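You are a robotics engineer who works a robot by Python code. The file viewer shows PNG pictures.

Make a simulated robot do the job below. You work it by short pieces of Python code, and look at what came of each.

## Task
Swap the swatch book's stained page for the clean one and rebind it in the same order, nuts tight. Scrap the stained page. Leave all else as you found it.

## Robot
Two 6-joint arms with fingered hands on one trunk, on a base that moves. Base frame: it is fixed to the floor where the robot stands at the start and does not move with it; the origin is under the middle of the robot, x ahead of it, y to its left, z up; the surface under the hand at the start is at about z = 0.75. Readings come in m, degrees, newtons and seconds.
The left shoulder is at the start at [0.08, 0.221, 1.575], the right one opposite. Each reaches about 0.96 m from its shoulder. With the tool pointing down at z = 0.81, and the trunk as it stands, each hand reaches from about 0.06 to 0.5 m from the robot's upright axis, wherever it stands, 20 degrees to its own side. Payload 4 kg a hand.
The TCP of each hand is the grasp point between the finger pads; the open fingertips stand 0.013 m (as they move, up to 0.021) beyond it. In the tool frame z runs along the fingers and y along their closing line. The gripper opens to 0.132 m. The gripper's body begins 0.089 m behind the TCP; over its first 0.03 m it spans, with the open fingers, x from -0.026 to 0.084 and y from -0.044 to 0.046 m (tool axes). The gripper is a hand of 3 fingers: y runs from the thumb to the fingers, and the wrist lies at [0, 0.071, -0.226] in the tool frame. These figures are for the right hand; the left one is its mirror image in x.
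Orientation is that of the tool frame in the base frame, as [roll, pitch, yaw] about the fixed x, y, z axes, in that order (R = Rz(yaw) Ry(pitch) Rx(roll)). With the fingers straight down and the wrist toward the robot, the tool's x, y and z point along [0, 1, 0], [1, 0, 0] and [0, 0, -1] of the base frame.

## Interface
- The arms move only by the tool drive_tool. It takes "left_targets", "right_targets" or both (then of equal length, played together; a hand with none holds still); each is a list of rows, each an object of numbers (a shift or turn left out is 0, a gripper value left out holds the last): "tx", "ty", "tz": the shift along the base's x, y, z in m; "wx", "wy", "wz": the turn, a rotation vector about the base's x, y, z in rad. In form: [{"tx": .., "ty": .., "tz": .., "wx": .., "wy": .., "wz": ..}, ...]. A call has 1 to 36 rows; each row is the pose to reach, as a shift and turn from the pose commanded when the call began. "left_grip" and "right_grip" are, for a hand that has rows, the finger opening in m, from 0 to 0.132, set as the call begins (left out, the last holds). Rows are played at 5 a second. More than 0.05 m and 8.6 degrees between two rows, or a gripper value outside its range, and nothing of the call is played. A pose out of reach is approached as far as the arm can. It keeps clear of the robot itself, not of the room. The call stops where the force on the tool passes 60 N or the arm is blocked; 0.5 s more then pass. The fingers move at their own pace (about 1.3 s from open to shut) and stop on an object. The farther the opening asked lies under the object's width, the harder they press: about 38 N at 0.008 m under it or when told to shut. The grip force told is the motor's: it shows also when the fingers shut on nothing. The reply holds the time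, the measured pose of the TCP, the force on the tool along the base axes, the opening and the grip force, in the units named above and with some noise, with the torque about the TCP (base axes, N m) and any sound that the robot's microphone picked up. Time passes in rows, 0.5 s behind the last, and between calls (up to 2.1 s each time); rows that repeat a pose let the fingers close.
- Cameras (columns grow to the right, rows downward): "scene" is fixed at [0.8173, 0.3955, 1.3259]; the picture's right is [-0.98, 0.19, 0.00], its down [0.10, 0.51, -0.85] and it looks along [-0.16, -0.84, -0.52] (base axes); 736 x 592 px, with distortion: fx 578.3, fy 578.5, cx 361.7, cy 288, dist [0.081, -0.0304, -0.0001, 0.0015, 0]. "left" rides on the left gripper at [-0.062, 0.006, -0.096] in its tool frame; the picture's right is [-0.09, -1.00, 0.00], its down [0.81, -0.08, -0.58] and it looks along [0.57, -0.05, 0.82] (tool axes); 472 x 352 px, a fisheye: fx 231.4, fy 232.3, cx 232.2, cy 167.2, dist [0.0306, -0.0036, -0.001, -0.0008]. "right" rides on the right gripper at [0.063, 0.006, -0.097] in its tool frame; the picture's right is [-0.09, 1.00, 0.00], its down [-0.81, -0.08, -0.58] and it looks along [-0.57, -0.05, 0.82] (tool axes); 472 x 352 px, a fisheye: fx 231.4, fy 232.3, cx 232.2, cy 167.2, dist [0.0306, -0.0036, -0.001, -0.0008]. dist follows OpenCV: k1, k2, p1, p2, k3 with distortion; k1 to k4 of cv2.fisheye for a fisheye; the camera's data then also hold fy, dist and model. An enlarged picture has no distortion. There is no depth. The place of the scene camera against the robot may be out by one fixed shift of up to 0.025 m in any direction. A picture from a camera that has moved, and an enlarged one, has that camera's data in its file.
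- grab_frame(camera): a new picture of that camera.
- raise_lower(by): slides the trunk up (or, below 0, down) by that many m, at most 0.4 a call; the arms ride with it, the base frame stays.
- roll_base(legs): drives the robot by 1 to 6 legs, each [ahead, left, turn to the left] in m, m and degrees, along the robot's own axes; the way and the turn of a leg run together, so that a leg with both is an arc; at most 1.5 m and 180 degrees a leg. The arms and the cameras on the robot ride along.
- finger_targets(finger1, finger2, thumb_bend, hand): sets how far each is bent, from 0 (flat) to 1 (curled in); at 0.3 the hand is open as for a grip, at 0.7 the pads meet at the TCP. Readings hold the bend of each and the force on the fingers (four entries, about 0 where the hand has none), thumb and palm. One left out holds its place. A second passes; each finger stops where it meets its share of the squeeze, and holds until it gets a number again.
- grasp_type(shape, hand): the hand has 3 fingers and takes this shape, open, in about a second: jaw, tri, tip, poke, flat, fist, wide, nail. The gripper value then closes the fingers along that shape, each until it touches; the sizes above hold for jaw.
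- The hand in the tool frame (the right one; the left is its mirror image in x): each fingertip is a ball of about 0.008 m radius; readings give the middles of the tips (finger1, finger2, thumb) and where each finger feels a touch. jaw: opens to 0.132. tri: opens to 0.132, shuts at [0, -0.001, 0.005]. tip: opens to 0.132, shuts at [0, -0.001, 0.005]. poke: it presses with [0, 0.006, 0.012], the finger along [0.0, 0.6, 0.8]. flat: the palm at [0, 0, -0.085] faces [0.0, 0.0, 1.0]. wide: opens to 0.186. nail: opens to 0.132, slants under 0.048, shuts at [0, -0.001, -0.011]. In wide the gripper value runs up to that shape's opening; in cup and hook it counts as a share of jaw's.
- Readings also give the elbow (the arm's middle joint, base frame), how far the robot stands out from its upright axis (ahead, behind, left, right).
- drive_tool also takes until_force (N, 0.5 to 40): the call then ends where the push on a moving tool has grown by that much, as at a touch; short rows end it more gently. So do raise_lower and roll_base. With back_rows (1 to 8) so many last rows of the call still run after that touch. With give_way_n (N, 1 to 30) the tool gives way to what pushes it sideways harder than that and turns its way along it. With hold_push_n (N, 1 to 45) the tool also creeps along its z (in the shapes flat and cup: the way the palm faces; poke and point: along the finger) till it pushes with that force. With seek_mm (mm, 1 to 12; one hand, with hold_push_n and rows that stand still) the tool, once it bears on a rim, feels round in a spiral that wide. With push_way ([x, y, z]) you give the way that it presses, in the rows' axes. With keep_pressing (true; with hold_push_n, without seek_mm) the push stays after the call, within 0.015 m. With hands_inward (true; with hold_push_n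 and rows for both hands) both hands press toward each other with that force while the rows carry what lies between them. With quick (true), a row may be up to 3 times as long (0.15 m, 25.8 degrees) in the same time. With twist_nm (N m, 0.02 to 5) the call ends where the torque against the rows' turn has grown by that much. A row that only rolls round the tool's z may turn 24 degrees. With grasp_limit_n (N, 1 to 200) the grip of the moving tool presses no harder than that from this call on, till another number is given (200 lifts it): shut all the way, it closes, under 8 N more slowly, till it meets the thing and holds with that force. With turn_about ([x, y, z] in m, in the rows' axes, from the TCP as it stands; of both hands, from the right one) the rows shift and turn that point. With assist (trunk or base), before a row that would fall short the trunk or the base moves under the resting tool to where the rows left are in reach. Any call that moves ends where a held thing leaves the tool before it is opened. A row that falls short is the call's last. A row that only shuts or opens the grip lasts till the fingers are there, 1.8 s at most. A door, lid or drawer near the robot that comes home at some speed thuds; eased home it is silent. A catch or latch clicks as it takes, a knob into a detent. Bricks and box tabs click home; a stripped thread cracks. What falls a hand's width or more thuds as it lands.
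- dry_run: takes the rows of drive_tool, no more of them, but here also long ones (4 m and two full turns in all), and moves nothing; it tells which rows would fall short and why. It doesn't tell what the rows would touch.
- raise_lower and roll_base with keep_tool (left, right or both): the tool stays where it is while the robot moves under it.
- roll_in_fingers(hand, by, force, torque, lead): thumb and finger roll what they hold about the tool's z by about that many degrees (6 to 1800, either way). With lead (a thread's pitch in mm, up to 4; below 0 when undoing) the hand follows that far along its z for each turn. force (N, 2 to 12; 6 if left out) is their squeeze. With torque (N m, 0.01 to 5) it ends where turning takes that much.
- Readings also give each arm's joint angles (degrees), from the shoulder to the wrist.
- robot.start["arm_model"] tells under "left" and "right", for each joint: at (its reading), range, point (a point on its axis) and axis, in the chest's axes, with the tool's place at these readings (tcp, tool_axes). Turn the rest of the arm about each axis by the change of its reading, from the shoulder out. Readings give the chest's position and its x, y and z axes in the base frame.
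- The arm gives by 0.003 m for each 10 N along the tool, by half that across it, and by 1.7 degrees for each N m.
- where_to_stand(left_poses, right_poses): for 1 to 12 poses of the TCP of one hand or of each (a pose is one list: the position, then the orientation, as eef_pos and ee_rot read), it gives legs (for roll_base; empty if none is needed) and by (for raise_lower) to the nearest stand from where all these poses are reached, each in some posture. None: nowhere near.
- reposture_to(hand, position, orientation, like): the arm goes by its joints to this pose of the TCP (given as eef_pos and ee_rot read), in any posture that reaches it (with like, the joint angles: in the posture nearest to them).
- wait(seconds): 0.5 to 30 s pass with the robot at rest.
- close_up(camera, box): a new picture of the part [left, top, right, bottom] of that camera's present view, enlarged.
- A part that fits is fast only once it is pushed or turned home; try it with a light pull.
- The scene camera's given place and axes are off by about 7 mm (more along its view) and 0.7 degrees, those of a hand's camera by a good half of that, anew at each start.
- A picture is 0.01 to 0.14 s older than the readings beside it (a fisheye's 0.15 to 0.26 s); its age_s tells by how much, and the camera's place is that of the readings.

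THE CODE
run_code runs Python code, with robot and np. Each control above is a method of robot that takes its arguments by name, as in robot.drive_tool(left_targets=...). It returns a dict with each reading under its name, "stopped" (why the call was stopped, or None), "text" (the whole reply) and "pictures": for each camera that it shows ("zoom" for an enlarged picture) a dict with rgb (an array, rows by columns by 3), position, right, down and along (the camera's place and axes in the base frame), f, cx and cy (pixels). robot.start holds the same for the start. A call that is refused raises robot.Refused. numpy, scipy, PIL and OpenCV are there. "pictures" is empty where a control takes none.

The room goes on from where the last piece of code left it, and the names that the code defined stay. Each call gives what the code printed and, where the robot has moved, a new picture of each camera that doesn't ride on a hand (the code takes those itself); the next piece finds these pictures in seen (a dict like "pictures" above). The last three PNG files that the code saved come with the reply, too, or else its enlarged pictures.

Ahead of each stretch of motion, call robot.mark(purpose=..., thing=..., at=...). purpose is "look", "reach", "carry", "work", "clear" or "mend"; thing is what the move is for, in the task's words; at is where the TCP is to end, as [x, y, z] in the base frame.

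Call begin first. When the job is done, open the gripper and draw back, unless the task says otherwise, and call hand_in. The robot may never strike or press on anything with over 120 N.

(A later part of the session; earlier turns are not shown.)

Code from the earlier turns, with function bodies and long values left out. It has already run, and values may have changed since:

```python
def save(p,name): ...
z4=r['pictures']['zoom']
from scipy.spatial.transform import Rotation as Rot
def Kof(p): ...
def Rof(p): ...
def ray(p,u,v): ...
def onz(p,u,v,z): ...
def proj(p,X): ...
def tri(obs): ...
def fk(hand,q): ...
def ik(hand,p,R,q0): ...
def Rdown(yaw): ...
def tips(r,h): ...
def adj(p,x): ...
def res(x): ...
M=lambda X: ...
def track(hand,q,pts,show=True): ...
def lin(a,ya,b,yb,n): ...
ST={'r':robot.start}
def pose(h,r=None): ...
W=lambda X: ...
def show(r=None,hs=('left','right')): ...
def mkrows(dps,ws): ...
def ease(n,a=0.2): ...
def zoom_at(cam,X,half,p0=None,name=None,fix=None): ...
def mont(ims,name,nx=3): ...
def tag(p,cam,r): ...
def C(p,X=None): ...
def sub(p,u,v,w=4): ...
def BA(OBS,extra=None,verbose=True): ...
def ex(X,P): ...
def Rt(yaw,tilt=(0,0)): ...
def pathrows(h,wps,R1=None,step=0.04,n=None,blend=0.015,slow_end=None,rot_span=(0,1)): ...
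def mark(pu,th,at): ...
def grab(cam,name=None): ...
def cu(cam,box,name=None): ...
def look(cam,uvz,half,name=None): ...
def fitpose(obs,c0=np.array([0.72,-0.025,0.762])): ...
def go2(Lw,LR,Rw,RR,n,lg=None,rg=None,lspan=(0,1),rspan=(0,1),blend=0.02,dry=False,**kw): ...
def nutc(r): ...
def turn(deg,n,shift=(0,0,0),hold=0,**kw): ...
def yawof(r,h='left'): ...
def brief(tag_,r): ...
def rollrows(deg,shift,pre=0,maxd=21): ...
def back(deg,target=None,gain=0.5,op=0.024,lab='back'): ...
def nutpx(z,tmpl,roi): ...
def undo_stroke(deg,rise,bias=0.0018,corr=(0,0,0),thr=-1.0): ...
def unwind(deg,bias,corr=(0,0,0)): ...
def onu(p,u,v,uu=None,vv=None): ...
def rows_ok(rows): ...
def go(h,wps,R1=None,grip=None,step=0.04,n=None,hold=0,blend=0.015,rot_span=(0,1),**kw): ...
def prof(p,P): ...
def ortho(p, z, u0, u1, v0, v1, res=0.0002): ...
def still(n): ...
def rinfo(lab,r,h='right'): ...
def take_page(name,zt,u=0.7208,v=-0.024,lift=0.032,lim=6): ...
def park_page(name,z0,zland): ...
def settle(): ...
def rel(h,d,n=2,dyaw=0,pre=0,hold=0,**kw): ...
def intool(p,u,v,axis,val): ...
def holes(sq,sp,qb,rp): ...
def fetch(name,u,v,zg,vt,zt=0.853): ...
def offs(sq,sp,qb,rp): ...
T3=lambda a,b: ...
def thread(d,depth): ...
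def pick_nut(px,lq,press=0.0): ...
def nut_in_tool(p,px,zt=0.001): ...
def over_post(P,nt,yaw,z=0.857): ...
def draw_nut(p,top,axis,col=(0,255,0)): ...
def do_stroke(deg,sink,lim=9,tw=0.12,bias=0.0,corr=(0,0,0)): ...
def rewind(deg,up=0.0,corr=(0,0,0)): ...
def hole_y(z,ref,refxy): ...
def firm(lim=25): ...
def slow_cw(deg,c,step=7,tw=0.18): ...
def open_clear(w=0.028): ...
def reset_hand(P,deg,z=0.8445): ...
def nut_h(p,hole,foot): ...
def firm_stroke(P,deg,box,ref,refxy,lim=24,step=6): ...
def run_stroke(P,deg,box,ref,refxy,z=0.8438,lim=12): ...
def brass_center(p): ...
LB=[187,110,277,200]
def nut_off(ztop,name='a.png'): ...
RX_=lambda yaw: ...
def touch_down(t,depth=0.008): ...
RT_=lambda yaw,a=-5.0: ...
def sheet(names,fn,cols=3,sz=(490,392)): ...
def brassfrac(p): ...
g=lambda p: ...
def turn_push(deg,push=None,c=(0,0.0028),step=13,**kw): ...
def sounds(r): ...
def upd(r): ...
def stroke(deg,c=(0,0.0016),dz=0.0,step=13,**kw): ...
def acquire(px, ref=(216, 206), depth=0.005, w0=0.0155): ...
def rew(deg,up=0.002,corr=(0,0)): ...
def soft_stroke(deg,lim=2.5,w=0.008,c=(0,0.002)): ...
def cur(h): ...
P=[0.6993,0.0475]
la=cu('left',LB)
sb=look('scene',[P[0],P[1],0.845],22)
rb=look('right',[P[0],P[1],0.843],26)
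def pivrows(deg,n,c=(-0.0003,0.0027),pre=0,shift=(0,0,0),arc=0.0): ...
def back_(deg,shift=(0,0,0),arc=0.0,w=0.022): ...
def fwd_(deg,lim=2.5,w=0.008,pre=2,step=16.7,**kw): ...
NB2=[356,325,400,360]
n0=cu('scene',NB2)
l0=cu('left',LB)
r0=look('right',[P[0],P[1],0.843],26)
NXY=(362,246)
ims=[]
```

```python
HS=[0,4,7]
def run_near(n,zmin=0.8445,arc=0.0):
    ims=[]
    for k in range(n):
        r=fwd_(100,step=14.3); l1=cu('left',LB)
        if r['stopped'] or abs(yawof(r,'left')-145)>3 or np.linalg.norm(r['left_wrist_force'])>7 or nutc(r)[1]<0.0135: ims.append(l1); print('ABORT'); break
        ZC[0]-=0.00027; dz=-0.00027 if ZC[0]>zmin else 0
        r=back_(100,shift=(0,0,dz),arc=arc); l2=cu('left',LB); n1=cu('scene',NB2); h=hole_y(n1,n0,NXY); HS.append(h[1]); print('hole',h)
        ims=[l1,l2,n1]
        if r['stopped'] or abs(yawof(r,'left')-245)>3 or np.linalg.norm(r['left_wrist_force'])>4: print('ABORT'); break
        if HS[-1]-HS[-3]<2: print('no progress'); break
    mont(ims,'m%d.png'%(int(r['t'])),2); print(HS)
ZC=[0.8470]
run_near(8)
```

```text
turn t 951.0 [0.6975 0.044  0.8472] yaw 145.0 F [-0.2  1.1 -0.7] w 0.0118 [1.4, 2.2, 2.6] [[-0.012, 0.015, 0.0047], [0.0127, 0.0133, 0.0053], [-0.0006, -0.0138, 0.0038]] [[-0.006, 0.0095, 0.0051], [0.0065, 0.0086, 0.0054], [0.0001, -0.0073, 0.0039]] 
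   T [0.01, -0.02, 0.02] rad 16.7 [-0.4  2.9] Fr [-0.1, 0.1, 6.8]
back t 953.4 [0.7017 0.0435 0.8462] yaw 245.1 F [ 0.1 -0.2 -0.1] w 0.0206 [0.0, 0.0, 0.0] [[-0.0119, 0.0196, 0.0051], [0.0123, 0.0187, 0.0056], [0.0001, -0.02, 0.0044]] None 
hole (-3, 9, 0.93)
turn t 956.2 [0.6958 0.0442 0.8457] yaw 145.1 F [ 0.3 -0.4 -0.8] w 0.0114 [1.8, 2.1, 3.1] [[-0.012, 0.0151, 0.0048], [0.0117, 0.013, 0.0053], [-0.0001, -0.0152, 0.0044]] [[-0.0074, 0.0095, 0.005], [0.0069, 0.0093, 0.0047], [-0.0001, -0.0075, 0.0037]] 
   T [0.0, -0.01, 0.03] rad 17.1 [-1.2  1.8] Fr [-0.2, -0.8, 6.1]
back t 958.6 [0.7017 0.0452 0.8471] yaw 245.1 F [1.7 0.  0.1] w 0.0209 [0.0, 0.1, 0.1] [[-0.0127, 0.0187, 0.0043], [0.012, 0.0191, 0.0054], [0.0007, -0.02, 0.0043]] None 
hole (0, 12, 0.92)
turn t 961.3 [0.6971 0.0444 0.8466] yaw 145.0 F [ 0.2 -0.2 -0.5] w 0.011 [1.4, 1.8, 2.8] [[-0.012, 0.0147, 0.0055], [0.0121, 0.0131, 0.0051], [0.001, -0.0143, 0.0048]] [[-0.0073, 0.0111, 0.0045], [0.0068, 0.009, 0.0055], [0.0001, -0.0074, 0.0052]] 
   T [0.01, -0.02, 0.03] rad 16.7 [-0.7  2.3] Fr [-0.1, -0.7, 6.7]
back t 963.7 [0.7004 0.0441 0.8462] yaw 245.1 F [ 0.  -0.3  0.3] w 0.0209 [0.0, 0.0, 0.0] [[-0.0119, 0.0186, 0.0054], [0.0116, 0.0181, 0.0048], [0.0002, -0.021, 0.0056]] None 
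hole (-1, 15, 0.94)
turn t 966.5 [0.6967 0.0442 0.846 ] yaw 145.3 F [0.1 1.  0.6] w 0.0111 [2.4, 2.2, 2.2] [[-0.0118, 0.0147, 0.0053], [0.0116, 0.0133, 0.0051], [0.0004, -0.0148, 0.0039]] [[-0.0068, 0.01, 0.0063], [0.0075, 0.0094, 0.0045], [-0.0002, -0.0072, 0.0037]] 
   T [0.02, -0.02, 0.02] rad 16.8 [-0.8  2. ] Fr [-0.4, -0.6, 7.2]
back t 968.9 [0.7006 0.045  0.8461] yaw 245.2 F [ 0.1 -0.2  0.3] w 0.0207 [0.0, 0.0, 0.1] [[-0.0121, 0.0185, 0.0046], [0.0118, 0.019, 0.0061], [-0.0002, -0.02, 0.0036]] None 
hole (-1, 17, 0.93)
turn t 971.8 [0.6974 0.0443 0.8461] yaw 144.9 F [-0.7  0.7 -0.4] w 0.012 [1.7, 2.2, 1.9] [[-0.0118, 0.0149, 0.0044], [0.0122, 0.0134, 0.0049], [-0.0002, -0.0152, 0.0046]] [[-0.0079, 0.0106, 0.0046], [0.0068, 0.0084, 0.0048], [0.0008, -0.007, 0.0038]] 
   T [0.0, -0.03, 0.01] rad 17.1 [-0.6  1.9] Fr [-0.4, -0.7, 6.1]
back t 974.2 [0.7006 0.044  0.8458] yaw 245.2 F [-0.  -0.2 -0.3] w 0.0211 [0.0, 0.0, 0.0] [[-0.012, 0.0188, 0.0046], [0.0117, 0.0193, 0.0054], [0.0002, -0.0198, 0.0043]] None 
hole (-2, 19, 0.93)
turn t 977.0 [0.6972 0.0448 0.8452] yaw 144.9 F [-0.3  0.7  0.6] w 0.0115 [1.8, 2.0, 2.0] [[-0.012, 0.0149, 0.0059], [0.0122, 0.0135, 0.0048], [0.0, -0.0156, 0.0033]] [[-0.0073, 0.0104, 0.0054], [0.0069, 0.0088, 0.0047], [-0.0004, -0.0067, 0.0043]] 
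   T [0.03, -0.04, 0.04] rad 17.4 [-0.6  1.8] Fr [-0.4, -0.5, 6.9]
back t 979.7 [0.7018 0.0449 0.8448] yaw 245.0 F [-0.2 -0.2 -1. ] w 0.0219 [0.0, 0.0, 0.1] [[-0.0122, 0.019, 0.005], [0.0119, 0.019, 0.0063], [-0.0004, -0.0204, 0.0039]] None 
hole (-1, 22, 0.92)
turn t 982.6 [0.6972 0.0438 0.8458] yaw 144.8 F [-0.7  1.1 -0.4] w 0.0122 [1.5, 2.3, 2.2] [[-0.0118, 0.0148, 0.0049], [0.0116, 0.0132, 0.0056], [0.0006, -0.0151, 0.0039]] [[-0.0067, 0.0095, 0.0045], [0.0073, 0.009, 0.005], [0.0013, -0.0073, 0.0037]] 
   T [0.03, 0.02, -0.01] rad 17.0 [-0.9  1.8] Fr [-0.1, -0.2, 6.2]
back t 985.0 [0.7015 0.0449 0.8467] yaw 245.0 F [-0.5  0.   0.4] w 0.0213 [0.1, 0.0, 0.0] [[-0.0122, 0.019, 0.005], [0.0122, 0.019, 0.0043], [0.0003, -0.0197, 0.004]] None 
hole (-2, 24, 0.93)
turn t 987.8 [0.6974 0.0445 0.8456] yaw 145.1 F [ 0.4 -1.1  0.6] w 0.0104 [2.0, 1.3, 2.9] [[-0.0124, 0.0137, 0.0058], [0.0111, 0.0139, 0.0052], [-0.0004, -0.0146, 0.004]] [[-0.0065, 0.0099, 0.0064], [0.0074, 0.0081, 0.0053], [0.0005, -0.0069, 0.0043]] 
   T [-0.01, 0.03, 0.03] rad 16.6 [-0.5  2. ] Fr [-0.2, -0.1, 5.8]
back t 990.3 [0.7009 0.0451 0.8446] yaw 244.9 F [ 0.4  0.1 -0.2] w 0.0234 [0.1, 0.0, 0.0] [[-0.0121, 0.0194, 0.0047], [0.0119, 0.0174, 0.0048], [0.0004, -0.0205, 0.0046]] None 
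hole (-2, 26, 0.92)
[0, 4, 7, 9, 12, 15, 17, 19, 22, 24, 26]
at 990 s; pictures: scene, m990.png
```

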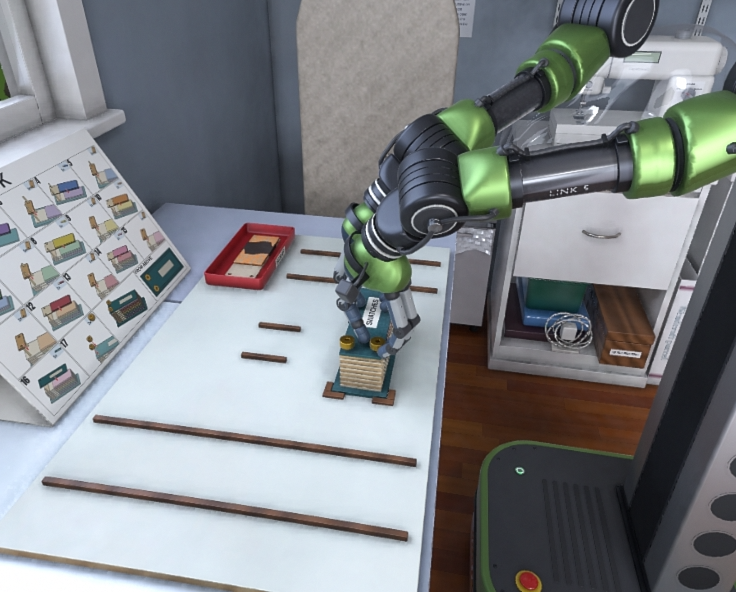

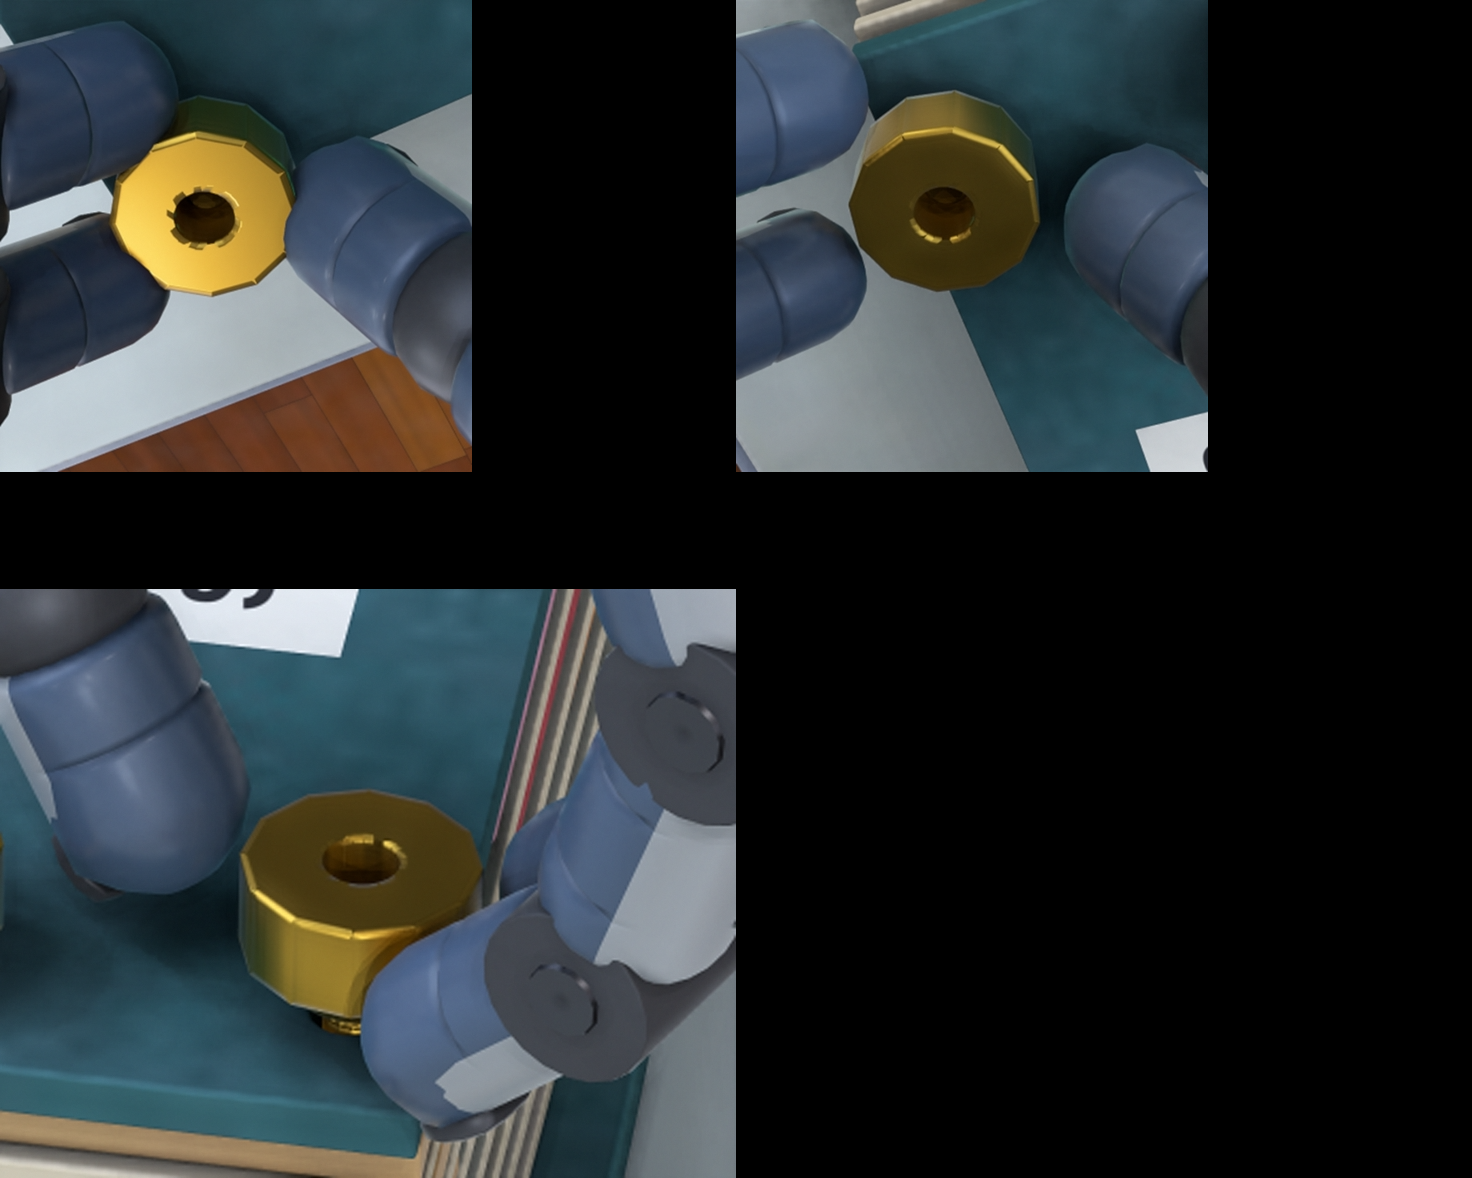

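```python
run_near(6,zmin=0.8440,arc=0.0)
```

```text
turn t 993.0 [0.6975 0.0443 0.8444] yaw 145.2 F [0.8 0.1 0.6] w 0.0134 [1.3, 1.3, 1.7] [[-0.0117, 0.0153, 0.0063], [0.012, 0.0126, 0.0044], [-0.0001, -0.0156, 0.0022]] [[-0.0081, 0.0092, 0.0058], [0.0056, 0.0082, 0.0049], [0.0013, -0.0078, 0.0045]] 
   T [-0.02, -0.02, 0.03] rad 17.2 [-1.3  1.6] Fr [-0.1, 0.5, 6.2]
back t 995.4 [0.7013 0.044  0.8448] yaw 245.1 F [-0.   0.3  0.6] w 0.0233 [0.0, 0.0, 0.0] [[-0.0119, 0.019, 0.0047], [0.0117, 0.0193, 0.0052], [0.0002, -0.0205, 0.0042]] None 
hole (-2, 28, 0.93)
turn t 998.1 [0.6967 0.0439 0.8451] yaw 145.1 F [-0.9  1.3 -0.1] w 0.0132 [1.8, 2.5, 1.5] [[-0.0117, 0.0147, 0.0042], [0.0124, 0.0138, 0.005], [-0.0005, -0.015, 0.0041]] [[-0.0076, 0.0103, 0.0049], [0.0056, 0.0081, 0.0048], [0.001, -0.0073, 0.0045]] 
   T [0.0, 0.01, 0.0] rad 17.1 [-0.1  2.1] Fr [-0.8, -0.5, 7.2]
back t 1000.5 [0.7006 0.0439 0.8434] yaw 245.2 F [0.6 0.8 0.4] w 0.0213 [0.0, 0.1, 0.1] [[-0.0115, 0.0185, 0.006], [0.0118, 0.0196, 0.006], [-0.0004, -0.0204, 0.0037]] None 
hole (-2, 30, 0.97)
turn t 1003.3 [0.6973 0.0451 0.8446] yaw 144.9 F [1.2 2.7 0.9] w 0.0115 [2.5, 2.2, 1.5] [[-0.0114, 0.0136, 0.0056], [0.0118, 0.0136, 0.0053], [-0.0002, -0.0155, 0.0046]] [[-0.0073, 0.0091, 0.0058], [0.0069, 0.0088, 0.0047], [0.001, -0.0073, 0.0038]] 
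   T [0.03, -0.01, -0.01] rad 16.9 [0.2 1.4] Fr [-0.7, -1.2, 6.8]
back t 1006.0 [0.701  0.0458 0.8437] yaw 245.3 F [ 0.1 -0.3  0.1] w 0.0221 [0.1, 0.0, 0.1] [[-0.0117, 0.0196, 0.0052], [0.012, 0.0191, 0.0059], [-0.0005, -0.0197, 0.0033]] None 
hole (-2, 33, 0.9)
turn t 1008.8 [0.6979 0.0457 0.8437] yaw 144.9 F [-0.7  1.7  0.2] w 0.0122 [1.5, 2.6, 2.0] [[-0.0116, 0.0147, 0.0052], [0.0119, 0.0127, 0.0051], [0.0003, -0.0149, 0.0042]] [[-0.007, 0.009, 0.0051], [0.0073, 0.0093, 0.005], [0.0004, -0.007, 0.0027]] 
   T [-0.01, -0.05, 0.02] rad 16.8 [-0.9  1.8] Fr [0.0, 0.1, 8.2]
back t 1011.2 [0.7    0.0454 0.8447] yaw 245.1 F [ 0.1 -0.1  0.4] w 0.0218 [0.1, 0.0, 0.1] [[-0.0123, 0.0191, 0.0067], [0.0122, 0.02, 0.0058], [-0.0003, -0.0195, 0.0045]] None 
hole (-3, 35, 0.9)
turn t 1013.9 [0.6972 0.0444 0.8446] yaw 145.2 F [0.4 0.7 0. ] w 0.0122 [2.2, 2.0, 2.0] [[-0.0121, 0.0142, 0.0049], [0.0118, 0.0139, 0.0047], [-0.0001, -0.0141, 0.0039]] [[-0.0071, 0.0085, 0.0046], [0.0065, 0.0093, 0.0054], [0.0013, -0.0078, 0.0038]] 
   T [-0.02, -0.02, 0.0] rad 16.6 [-0.3  2.5] Fr [-0.4, 0.5, 7.7]
back t 1016.3 [0.7004 0.0459 0.8439] yaw 245.3 F [0.2 0.5 0.4] w 0.0224 [0.0, 0.0, 0.1] [[-0.0117, 0.0184, 0.0062], [0.0115, 0.0189, 0.0062], [-0.0001, -0.0197, 0.0044]] None 
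hole (-3, 37, 0.91)
turn t 1019.1 [0.6981 0.0448 0.844 ] yaw 145.1 F [ 0.4 -0.4  0. ] w 0.0135 [1.3, 1.5, 2.4] [[-0.012, 0.0145, 0.0049], [0.0118, 0.0126, 0.0044], [0.0, -0.015, 0.0039]] [[-0.0068, 0.0096, 0.005], [0.0062, 0.0089, 0.0046], [0.0004, -0.0072, 0.0048]] 
   T [-0.03, -0.02, -0.03] rad 16.8 [-1.   1.8] Fr [-0.5, -0.6, 6.1]
back t 1021.5 [0.7016 0.0454 0.8442] yaw 244.9 F [ 0.5  0.1 -0.4] w 0.0214 [0.1, 0.0, 0.0] [[-0.0117, 0.0196, 0.0056], [0.0121, 0.0187, 0.0051], [0.0004, -0.02, 0.0042]] None 
hole (-1, 40, 0.94)
[0, 4, 7, 9, 12, 15, 17, 19, 22, 24, 26, 28, 30, 33, 35, 37, 40]
at 1022 s; pictures: scene, m1021.png
```

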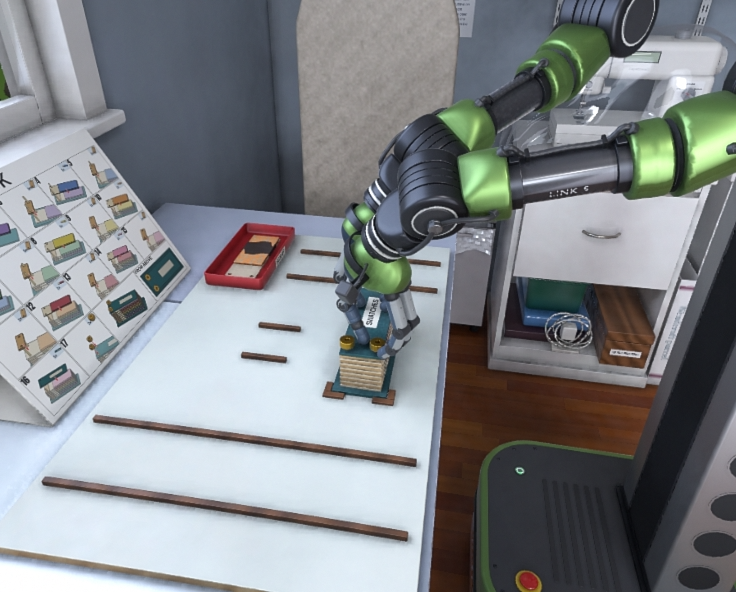

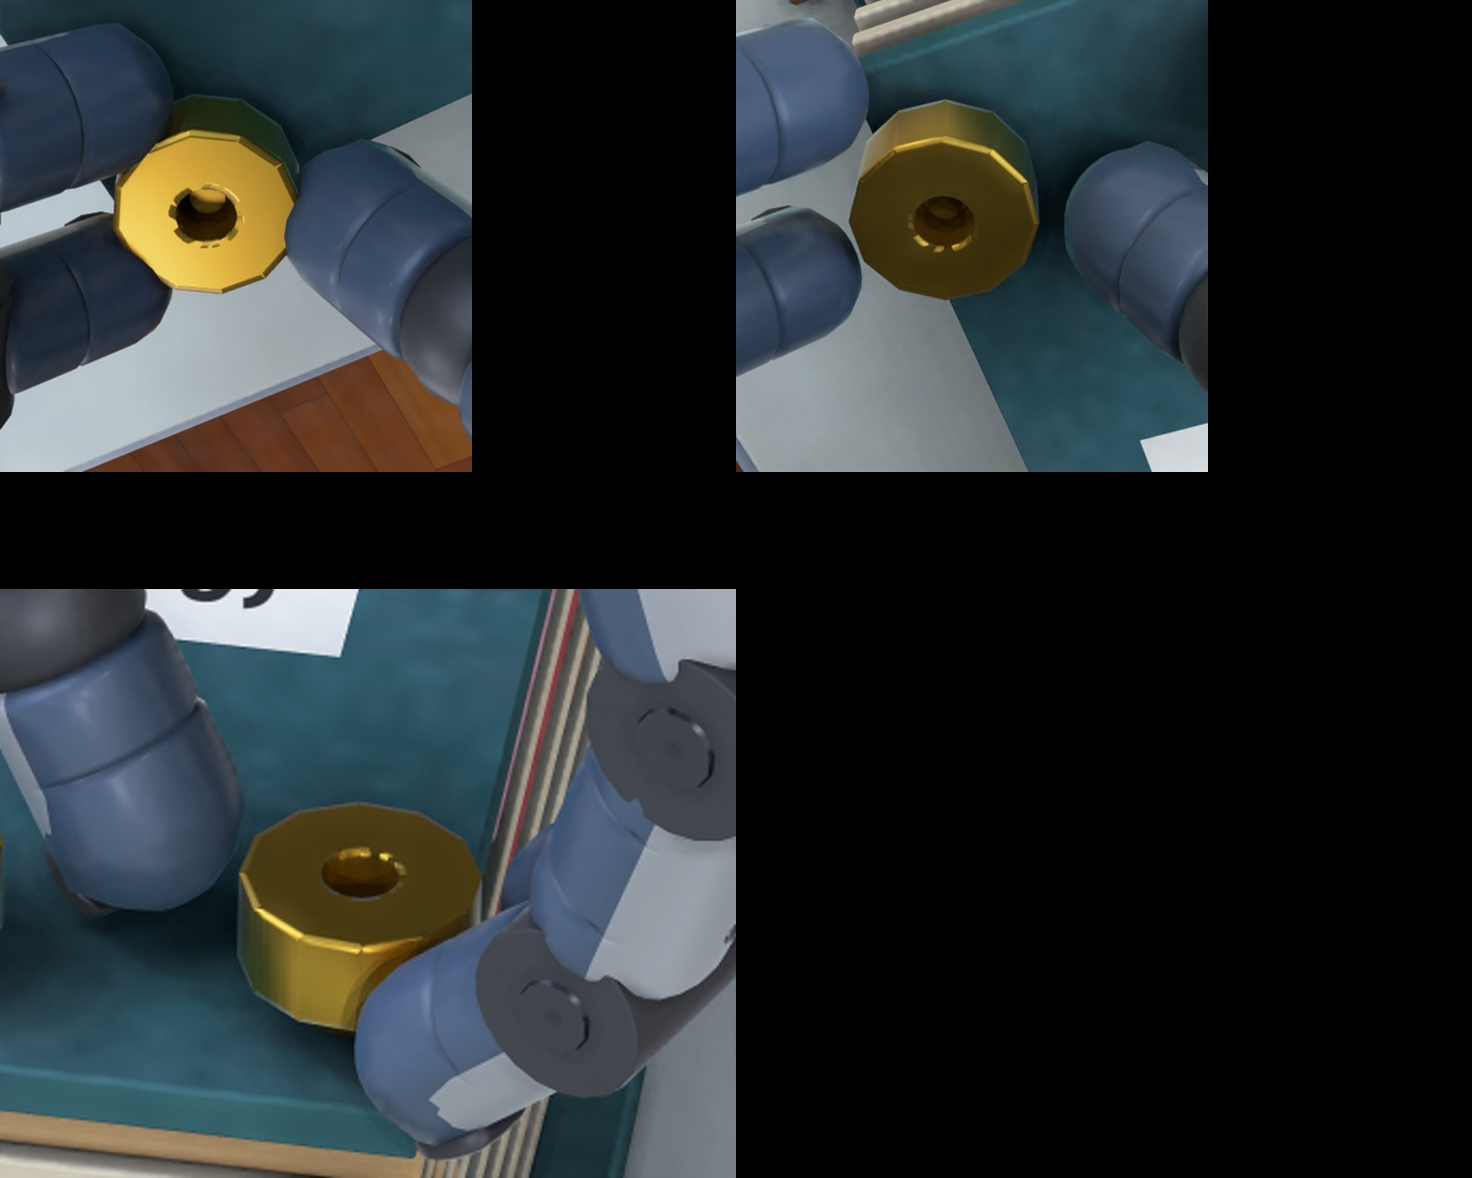

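```python
zn=cu('scene',[315,320,415,410])
print(z4['rgb'].shape, zn['rgb'].shape)
mont([z4,zn],'m1.png',2)
```

```text
(589, 736, 3) (589, 736, 3)
at 1022 s; pictures: m1.png
```

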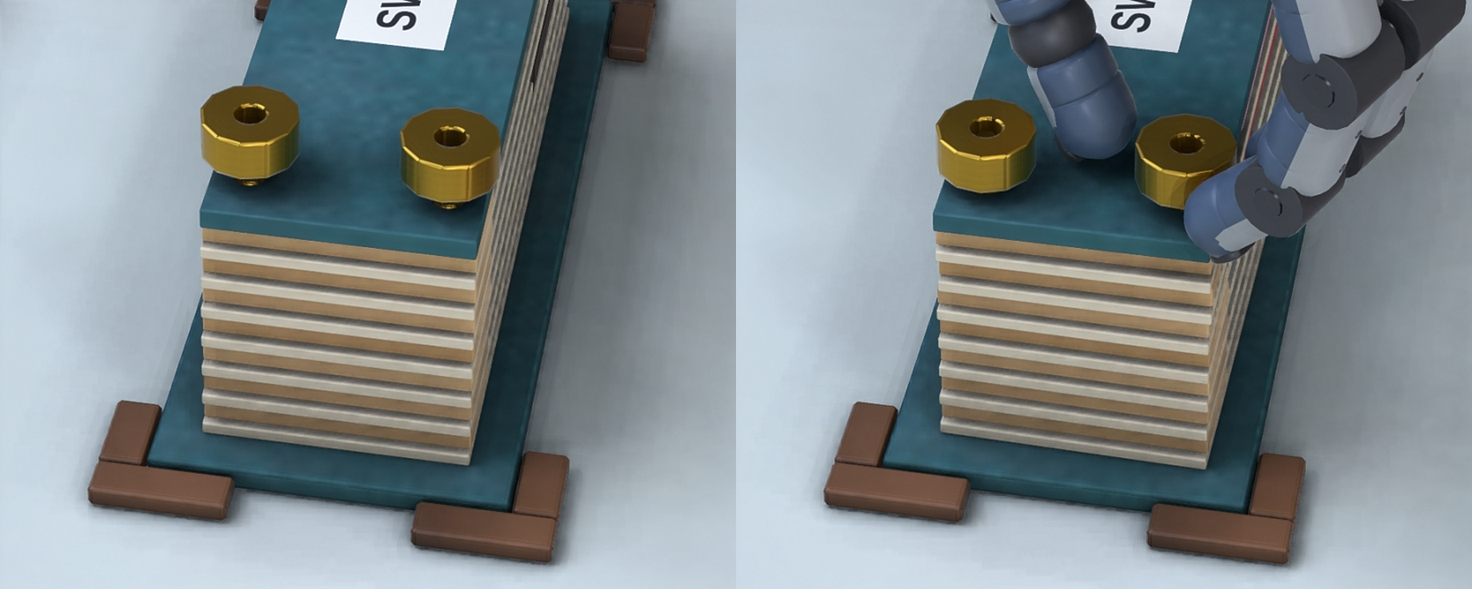

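```python
ZC[0]=0.8440
run_near(5,zmin=0.8434,arc=0.0)
```

```text
turn t 1024.4 [0.6967 0.0447 0.8449] yaw 144.8 F [0.3 1.8 0. ] w 0.0112 [2.1, 2.2, 1.8] [[-0.0121, 0.0139, 0.0061], [0.0123, 0.0141, 0.0044], [0.0001, -0.0145, 0.0039]] [[-0.0079, 0.0084, 0.0056], [0.0065, 0.0085, 0.0034], [0.001, -0.007, 0.0042]] 
   T [-0.01, -0.01, 0.03] rad 16.9 [0.2 2.4] Fr [-1.4, -0.1, 6.8]
back t 1026.8 [0.7024 0.0456 0.843 ] yaw 245.3 F [-0.4 -0.9 -0.2] w 0.0207 [0.0, 0.0, 0.0] [[-0.0112, 0.0185, 0.0062], [0.0121, 0.0188, 0.0055], [-0.0005, -0.0204, 0.0042]] None 
hole (-2, 42, 0.9)
turn t 1029.6 [0.6956 0.0456 0.8435] yaw 144.8 F [ 1.2 -0.3 -0.1] w 0.0108 [2.6, 1.2, 2.5] [[-0.0121, 0.0137, 0.0058], [0.0122, 0.0129, 0.0045], [0.0002, -0.015, 0.0042]] [[-0.0073, 0.0086, 0.007], [0.0064, 0.0085, 0.0052], [0.0011, -0.0079, 0.0044]] 
   T [0.01, -0.03, 0.02] rad 16.8 [-0.3  1.8] Fr [0.0, -0.2, 7.1]
back t 1032.0 [0.7026 0.0436 0.8448] yaw 245.2 F [-0.3 -0.8 -0.6] w 0.0215 [0.0, 0.1, 0.0] [[-0.0126, 0.0191, 0.0051], [0.0119, 0.0194, 0.0051], [0.0002, -0.0192, 0.0041]] None 
hole (-1, 44, 0.89)
turn t 1034.8 [0.6973 0.0443 0.8436] yaw 144.9 F [-0.3 -0.1 -0.2] w 0.0122 [1.5, 1.3, 2.5] [[-0.0118, 0.0133, 0.0049], [0.0123, 0.0132, 0.0047], [-0.0005, -0.0158, 0.0043]] [[-0.0068, 0.0102, 0.0044], [0.0059, 0.0089, 0.0053], [0.0011, -0.0073, 0.004]] 
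   T [0.0, 0.0, 0.0] rad 17.0 [0.2 1.2] Fr [0.1, -0.1, 6.4]
back t 1037.4 [0.7005 0.0454 0.8428] yaw 244.9 F [-0.2  0.2 -0.4] w 0.0207 [0.0, 0.0, 0.1] [[-0.012, 0.0191, 0.0049], [0.0121, 0.0189, 0.0062], [-0.0003, -0.0203, 0.0036]] None 
hole (-11, 48, 0.9)
turn t 1040.5 [0.6964 0.0448 0.8437] yaw 144.8 F [-2.8  3.5  1.6] w 0.0109 [0.2, 0.1, 0.2] [[-0.0116, 0.0166, 0.0065], [0.0125, 0.0101, 0.0051], [-0.0002, -0.0135, 0.0038]] None 
   T [0.01, 0.04, 0.0] rad 16.5 [-2.4  2.9] Fr [-0.1, -1.5, 5.7]
back t 1043.0 [0.7011 0.0449 0.8431] yaw 245.0 F [ 0.4 -0.8 -0.2] w 0.0231 [0.0, 0.1, 0.0] [[-0.011, 0.0188, 0.0055], [0.012, 0.0194, 0.0047], [0.0007, -0.02, 0.0038]] None 
hole (-11, 50, 0.89)
turn t 1046.2 [0.6955 0.0452 0.8444] yaw 145.2 F [-1.4  2.6 -0.2] w 0.0106 [0.0, 0.0, 0.0] [[-0.012, 0.0166, 0.0063], [0.0123, 0.0107, 0.0057], [0.0005, -0.014, 0.0036]] None 
   T [-0.13, -0.11, 0.01] rad 16.9 [-2.5  2.6] Fr [0.2, -0.2, 3.8]
back t 1048.8 [0.7014 0.0459 0.8427] yaw 245.0 F [0.4 0.4 0.2] w 0.0233 [0.1, 0.1, 0.0] [[-0.0121, 0.0194, 0.005], [0.0114, 0.0196, 0.0052], [-0.0002, -0.02, 0.0044]] None 
hole (-11, 53, 0.87)
[0, 4, 7, 9, 12, 15, 17, 19, 22, 24, 26, 28, 30, 33, 35, 37, 40, 42, 44, 48, 50, 53]
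at 1049 s; pictures: scene, m1048.png
```

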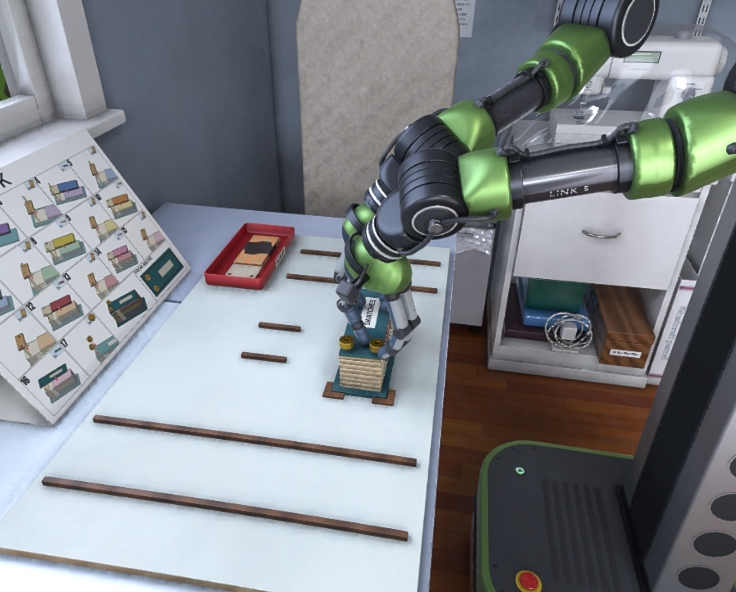

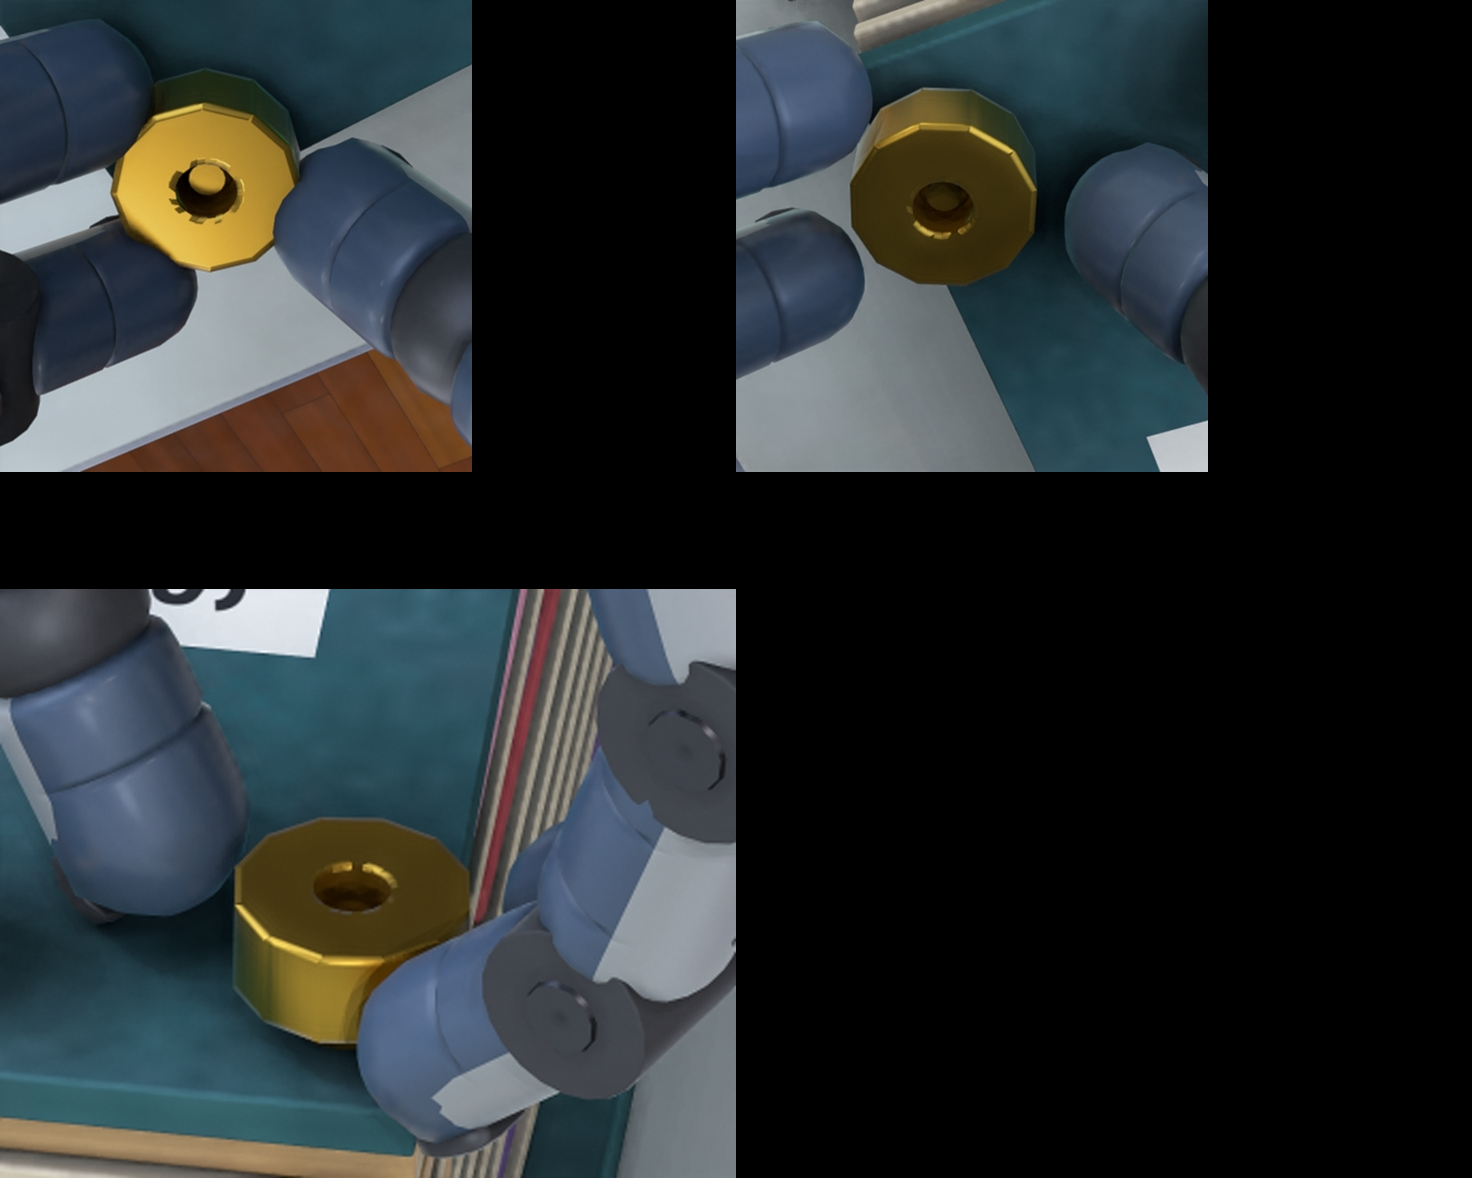

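```python
zn=cu('scene',[315,320,415,410]); z2_=cu('scene',[310,270,430,366]); rr_=grab('right'); r1_=look('right',[0.72,0.047,0.84],50)
mont([zn,z2_,rr_,r1_],'m2.png',2)
rinfo('R',ST['r'],'right'); print(ST['r']['right_ee_rot'])
```

```text
R t 1048.8 [ 0.7224 -0.0576  0.8419] yaw 279.9 F [-0.9 -1.4  7.1] w 0.0222 [1.2, 0.6, 0.7] [[0.0118, 0.017, 0.0046], [-0.0118, 0.0178, 0.0053], [0.0003, -0.0196, 0.0042]] [[0.0123, 0.0159, 0.0142], [-0.0109, 0.0169, 0.0138], [0.0005, -0.0206, 0.0146]] 
[-179.9, 0.0, -101.3]
at 1052 s; pictures: m2.png
```

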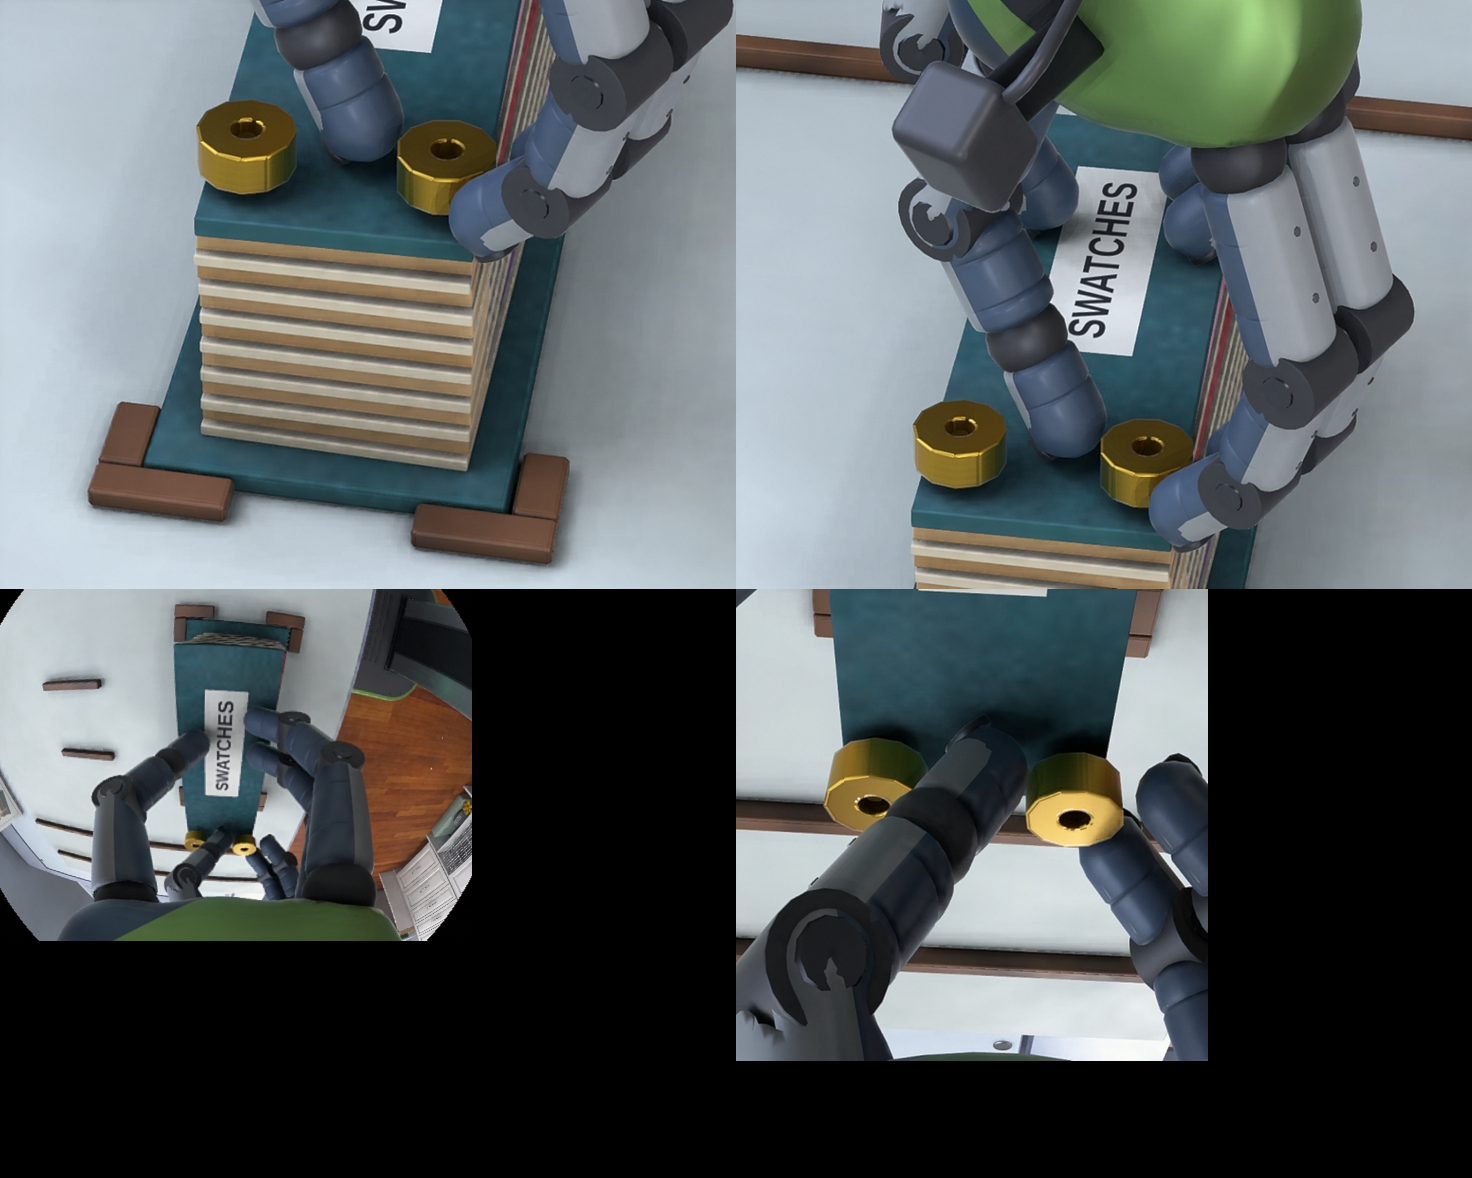

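```python
r2_=look('right',[0.7,0.047,0.835],16); r3_=look('right',[0.742,0.047,0.835],16); n1=cu('scene',[360,332,394,359]); n2=cu('scene',[330,329,364,356])
mont([r2_,r3_,n1,n2],'m3.png',2)
print(ST['r']['t'])
```

```text
1048.8
at 1055 s; pictures: m3.png
```

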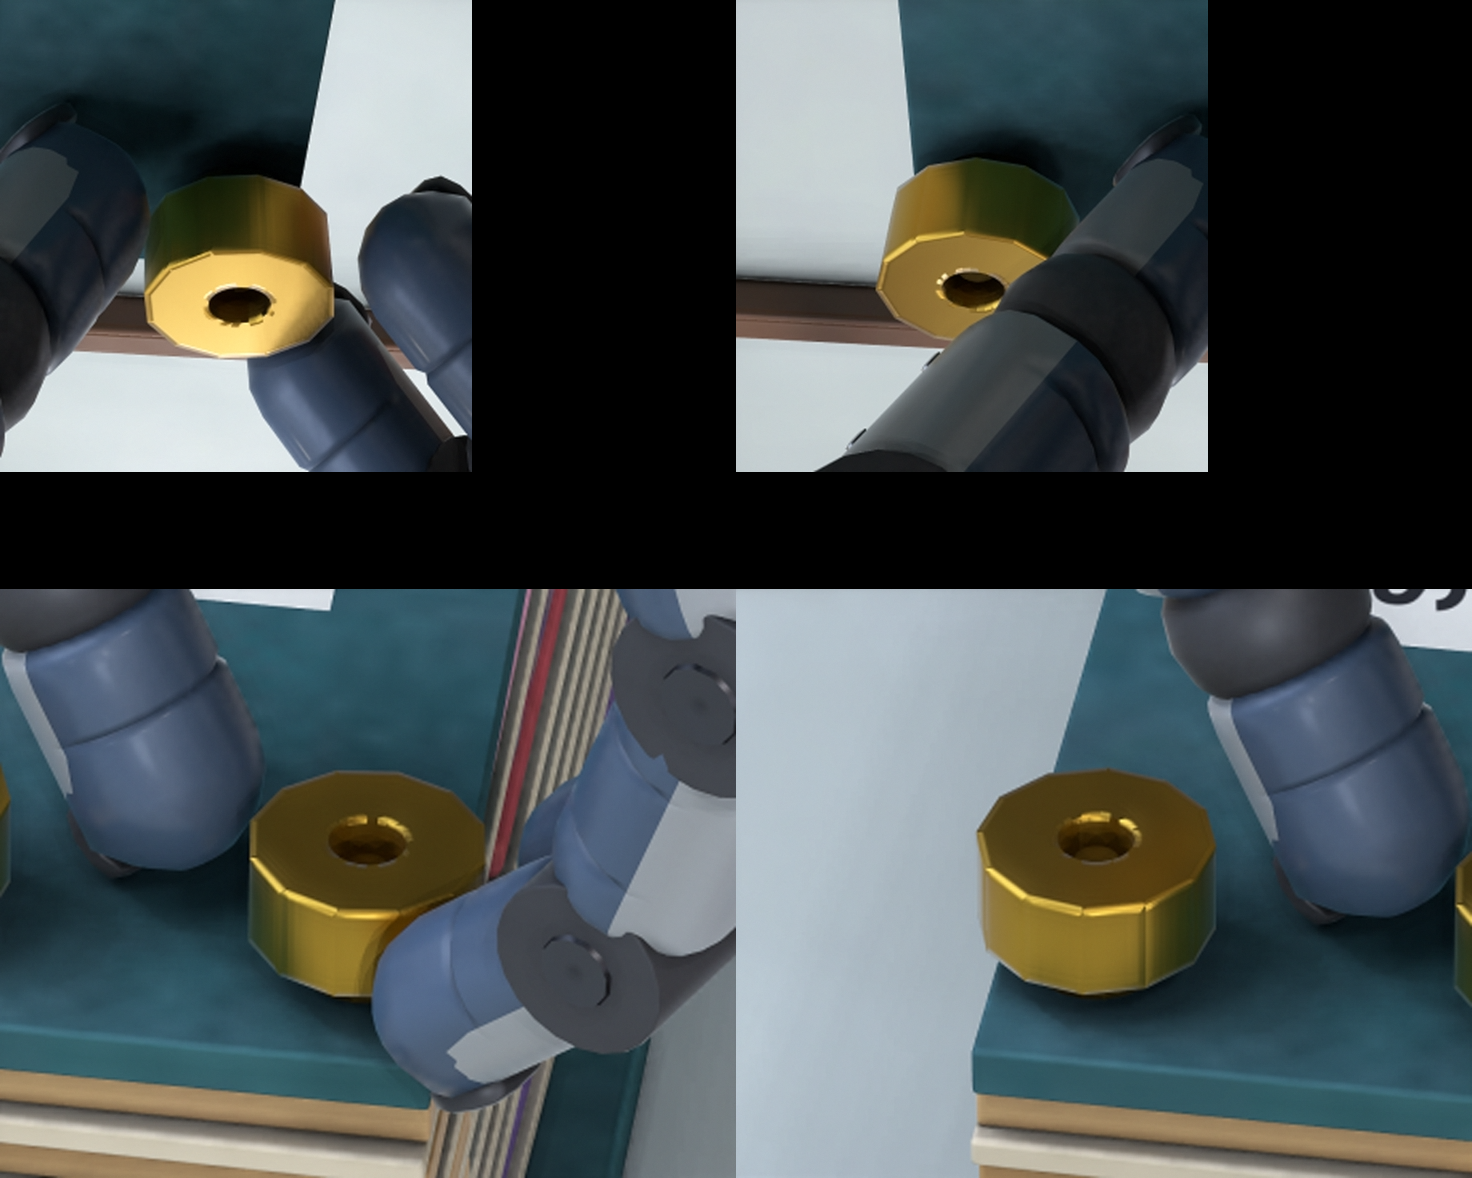

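```python
def pivrows(deg,n,c=(-0.0003,0.0019),pre=0,shift=(0,0,0),arc=0.0):
    piv=pose('left')[1]@np.array([c[0],c[1],0]); ws=[np.array([0,0,np.radians(deg)*k/n]) for k in range(1,n+1)]
    up=[arc*min(1,(n-k+1)/2) for k in range(1,n+1)]
    dps=[piv-Rot.from_rotvec(w).apply(piv)+W(shift)*min(1,(k+1)/max(1,n-1))+[0,0,up[k]] for k,w in enumerate(ws)]
    if arc: dps.append(dps[-1]-[0,0,up[-1]]); ws.append(ws[-1])
    return mkrows([[0,0,arc]]*pre+dps,[[0,0,0]]*pre+ws)
def run_near(n,arc=0.003,lim=2.5):
    ims=[]
    for k in range(n):
        r=fwd_(100,step=14.3,lim=lim); l1=cu('left',LB)
        if r['stopped'] or abs(yawof(r,'left')-145)>3 or np.linalg.norm(r['left_wrist_force'])>7 or nutc(r)[1]<0.0135: ims.append(l1); print('ABORT'); break
        r=back_(100,arc=arc); l2=cu('left',LB); n1=cu('scene',NB2); h=hole_y(n1,n0,NXY); HS.append(h[1]); print('hole',h)
        ims+=[l1,l2]
        if r['stopped'] or abs(yawof(r,'left')-245)>3 or np.linalg.norm(r['left_wrist_force'])>4: print('ABORT'); break
        if HS[-1]-HS[-2]<1: print('no progress'); break
    mont(ims[-6:],'m%d.png'%(int(r['t'])),2); print(HS)
run_near(3)
```

```text
turn t 1060.6 [0.6976 0.044  0.8445] yaw 144.9 F [ 0.  -0.3  0.3] w 0.0139 [0.0, 0.1, 0.0] [[-0.0116, 0.0145, 0.0046], [0.012, 0.0131, 0.0044], [0.0008, -0.0138, 0.0038]] None 
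   T [0.0, -0.01, 0.0] rad 16.4 [-0.5  2.5] Fr [-0.3, 0.5, 3.2]
back t 1062.7 [0.7006 0.045  0.8424] yaw 245.3 F [-0.1 -0.9 -0.6] w 0.0235 [0.1, 0.1, 0.1] [[-0.0116, 0.018, 0.0041], [0.012, 0.0192, 0.0045], [-0.0002, -0.0204, 0.0037]] None 
hole (-13, 54, 0.81)
turn t 1066.2 [0.6974 0.0451 0.8448] yaw 144.9 F [0.6 0.4 0.9] w 0.0118 [0.0, 0.0, 0.1] [[-0.0118, 0.0127, 0.0054], [0.0117, 0.0128, 0.0053], [-0.0001, -0.0137, 0.0045]] None 
   T [0.04, 0.02, 0.02] rad 15.8 [-0.   2.1] Fr [0.3, -0.8, 3.9]
back t 1068.5 [0.7008 0.0437 0.8433] yaw 245.1 F [ 0.7 -0.2  0.7] w 0.0231 [0.0, 0.1, 0.1] [[-0.0119, 0.0185, 0.0043], [0.0123, 0.0186, 0.0053], [0.0005, -0.0194, 0.0033]] None 
hole (-5, 54, 0.65)
no progress
[0, 4, 7, 9, 12, 15, 17, 19, 22, 24, 26, 28, 30, 33, 35, 37, 40, 42, 44, 48, 50, 53, 54, 54]
at 1069 s; pictures: scene, m1068.png
```

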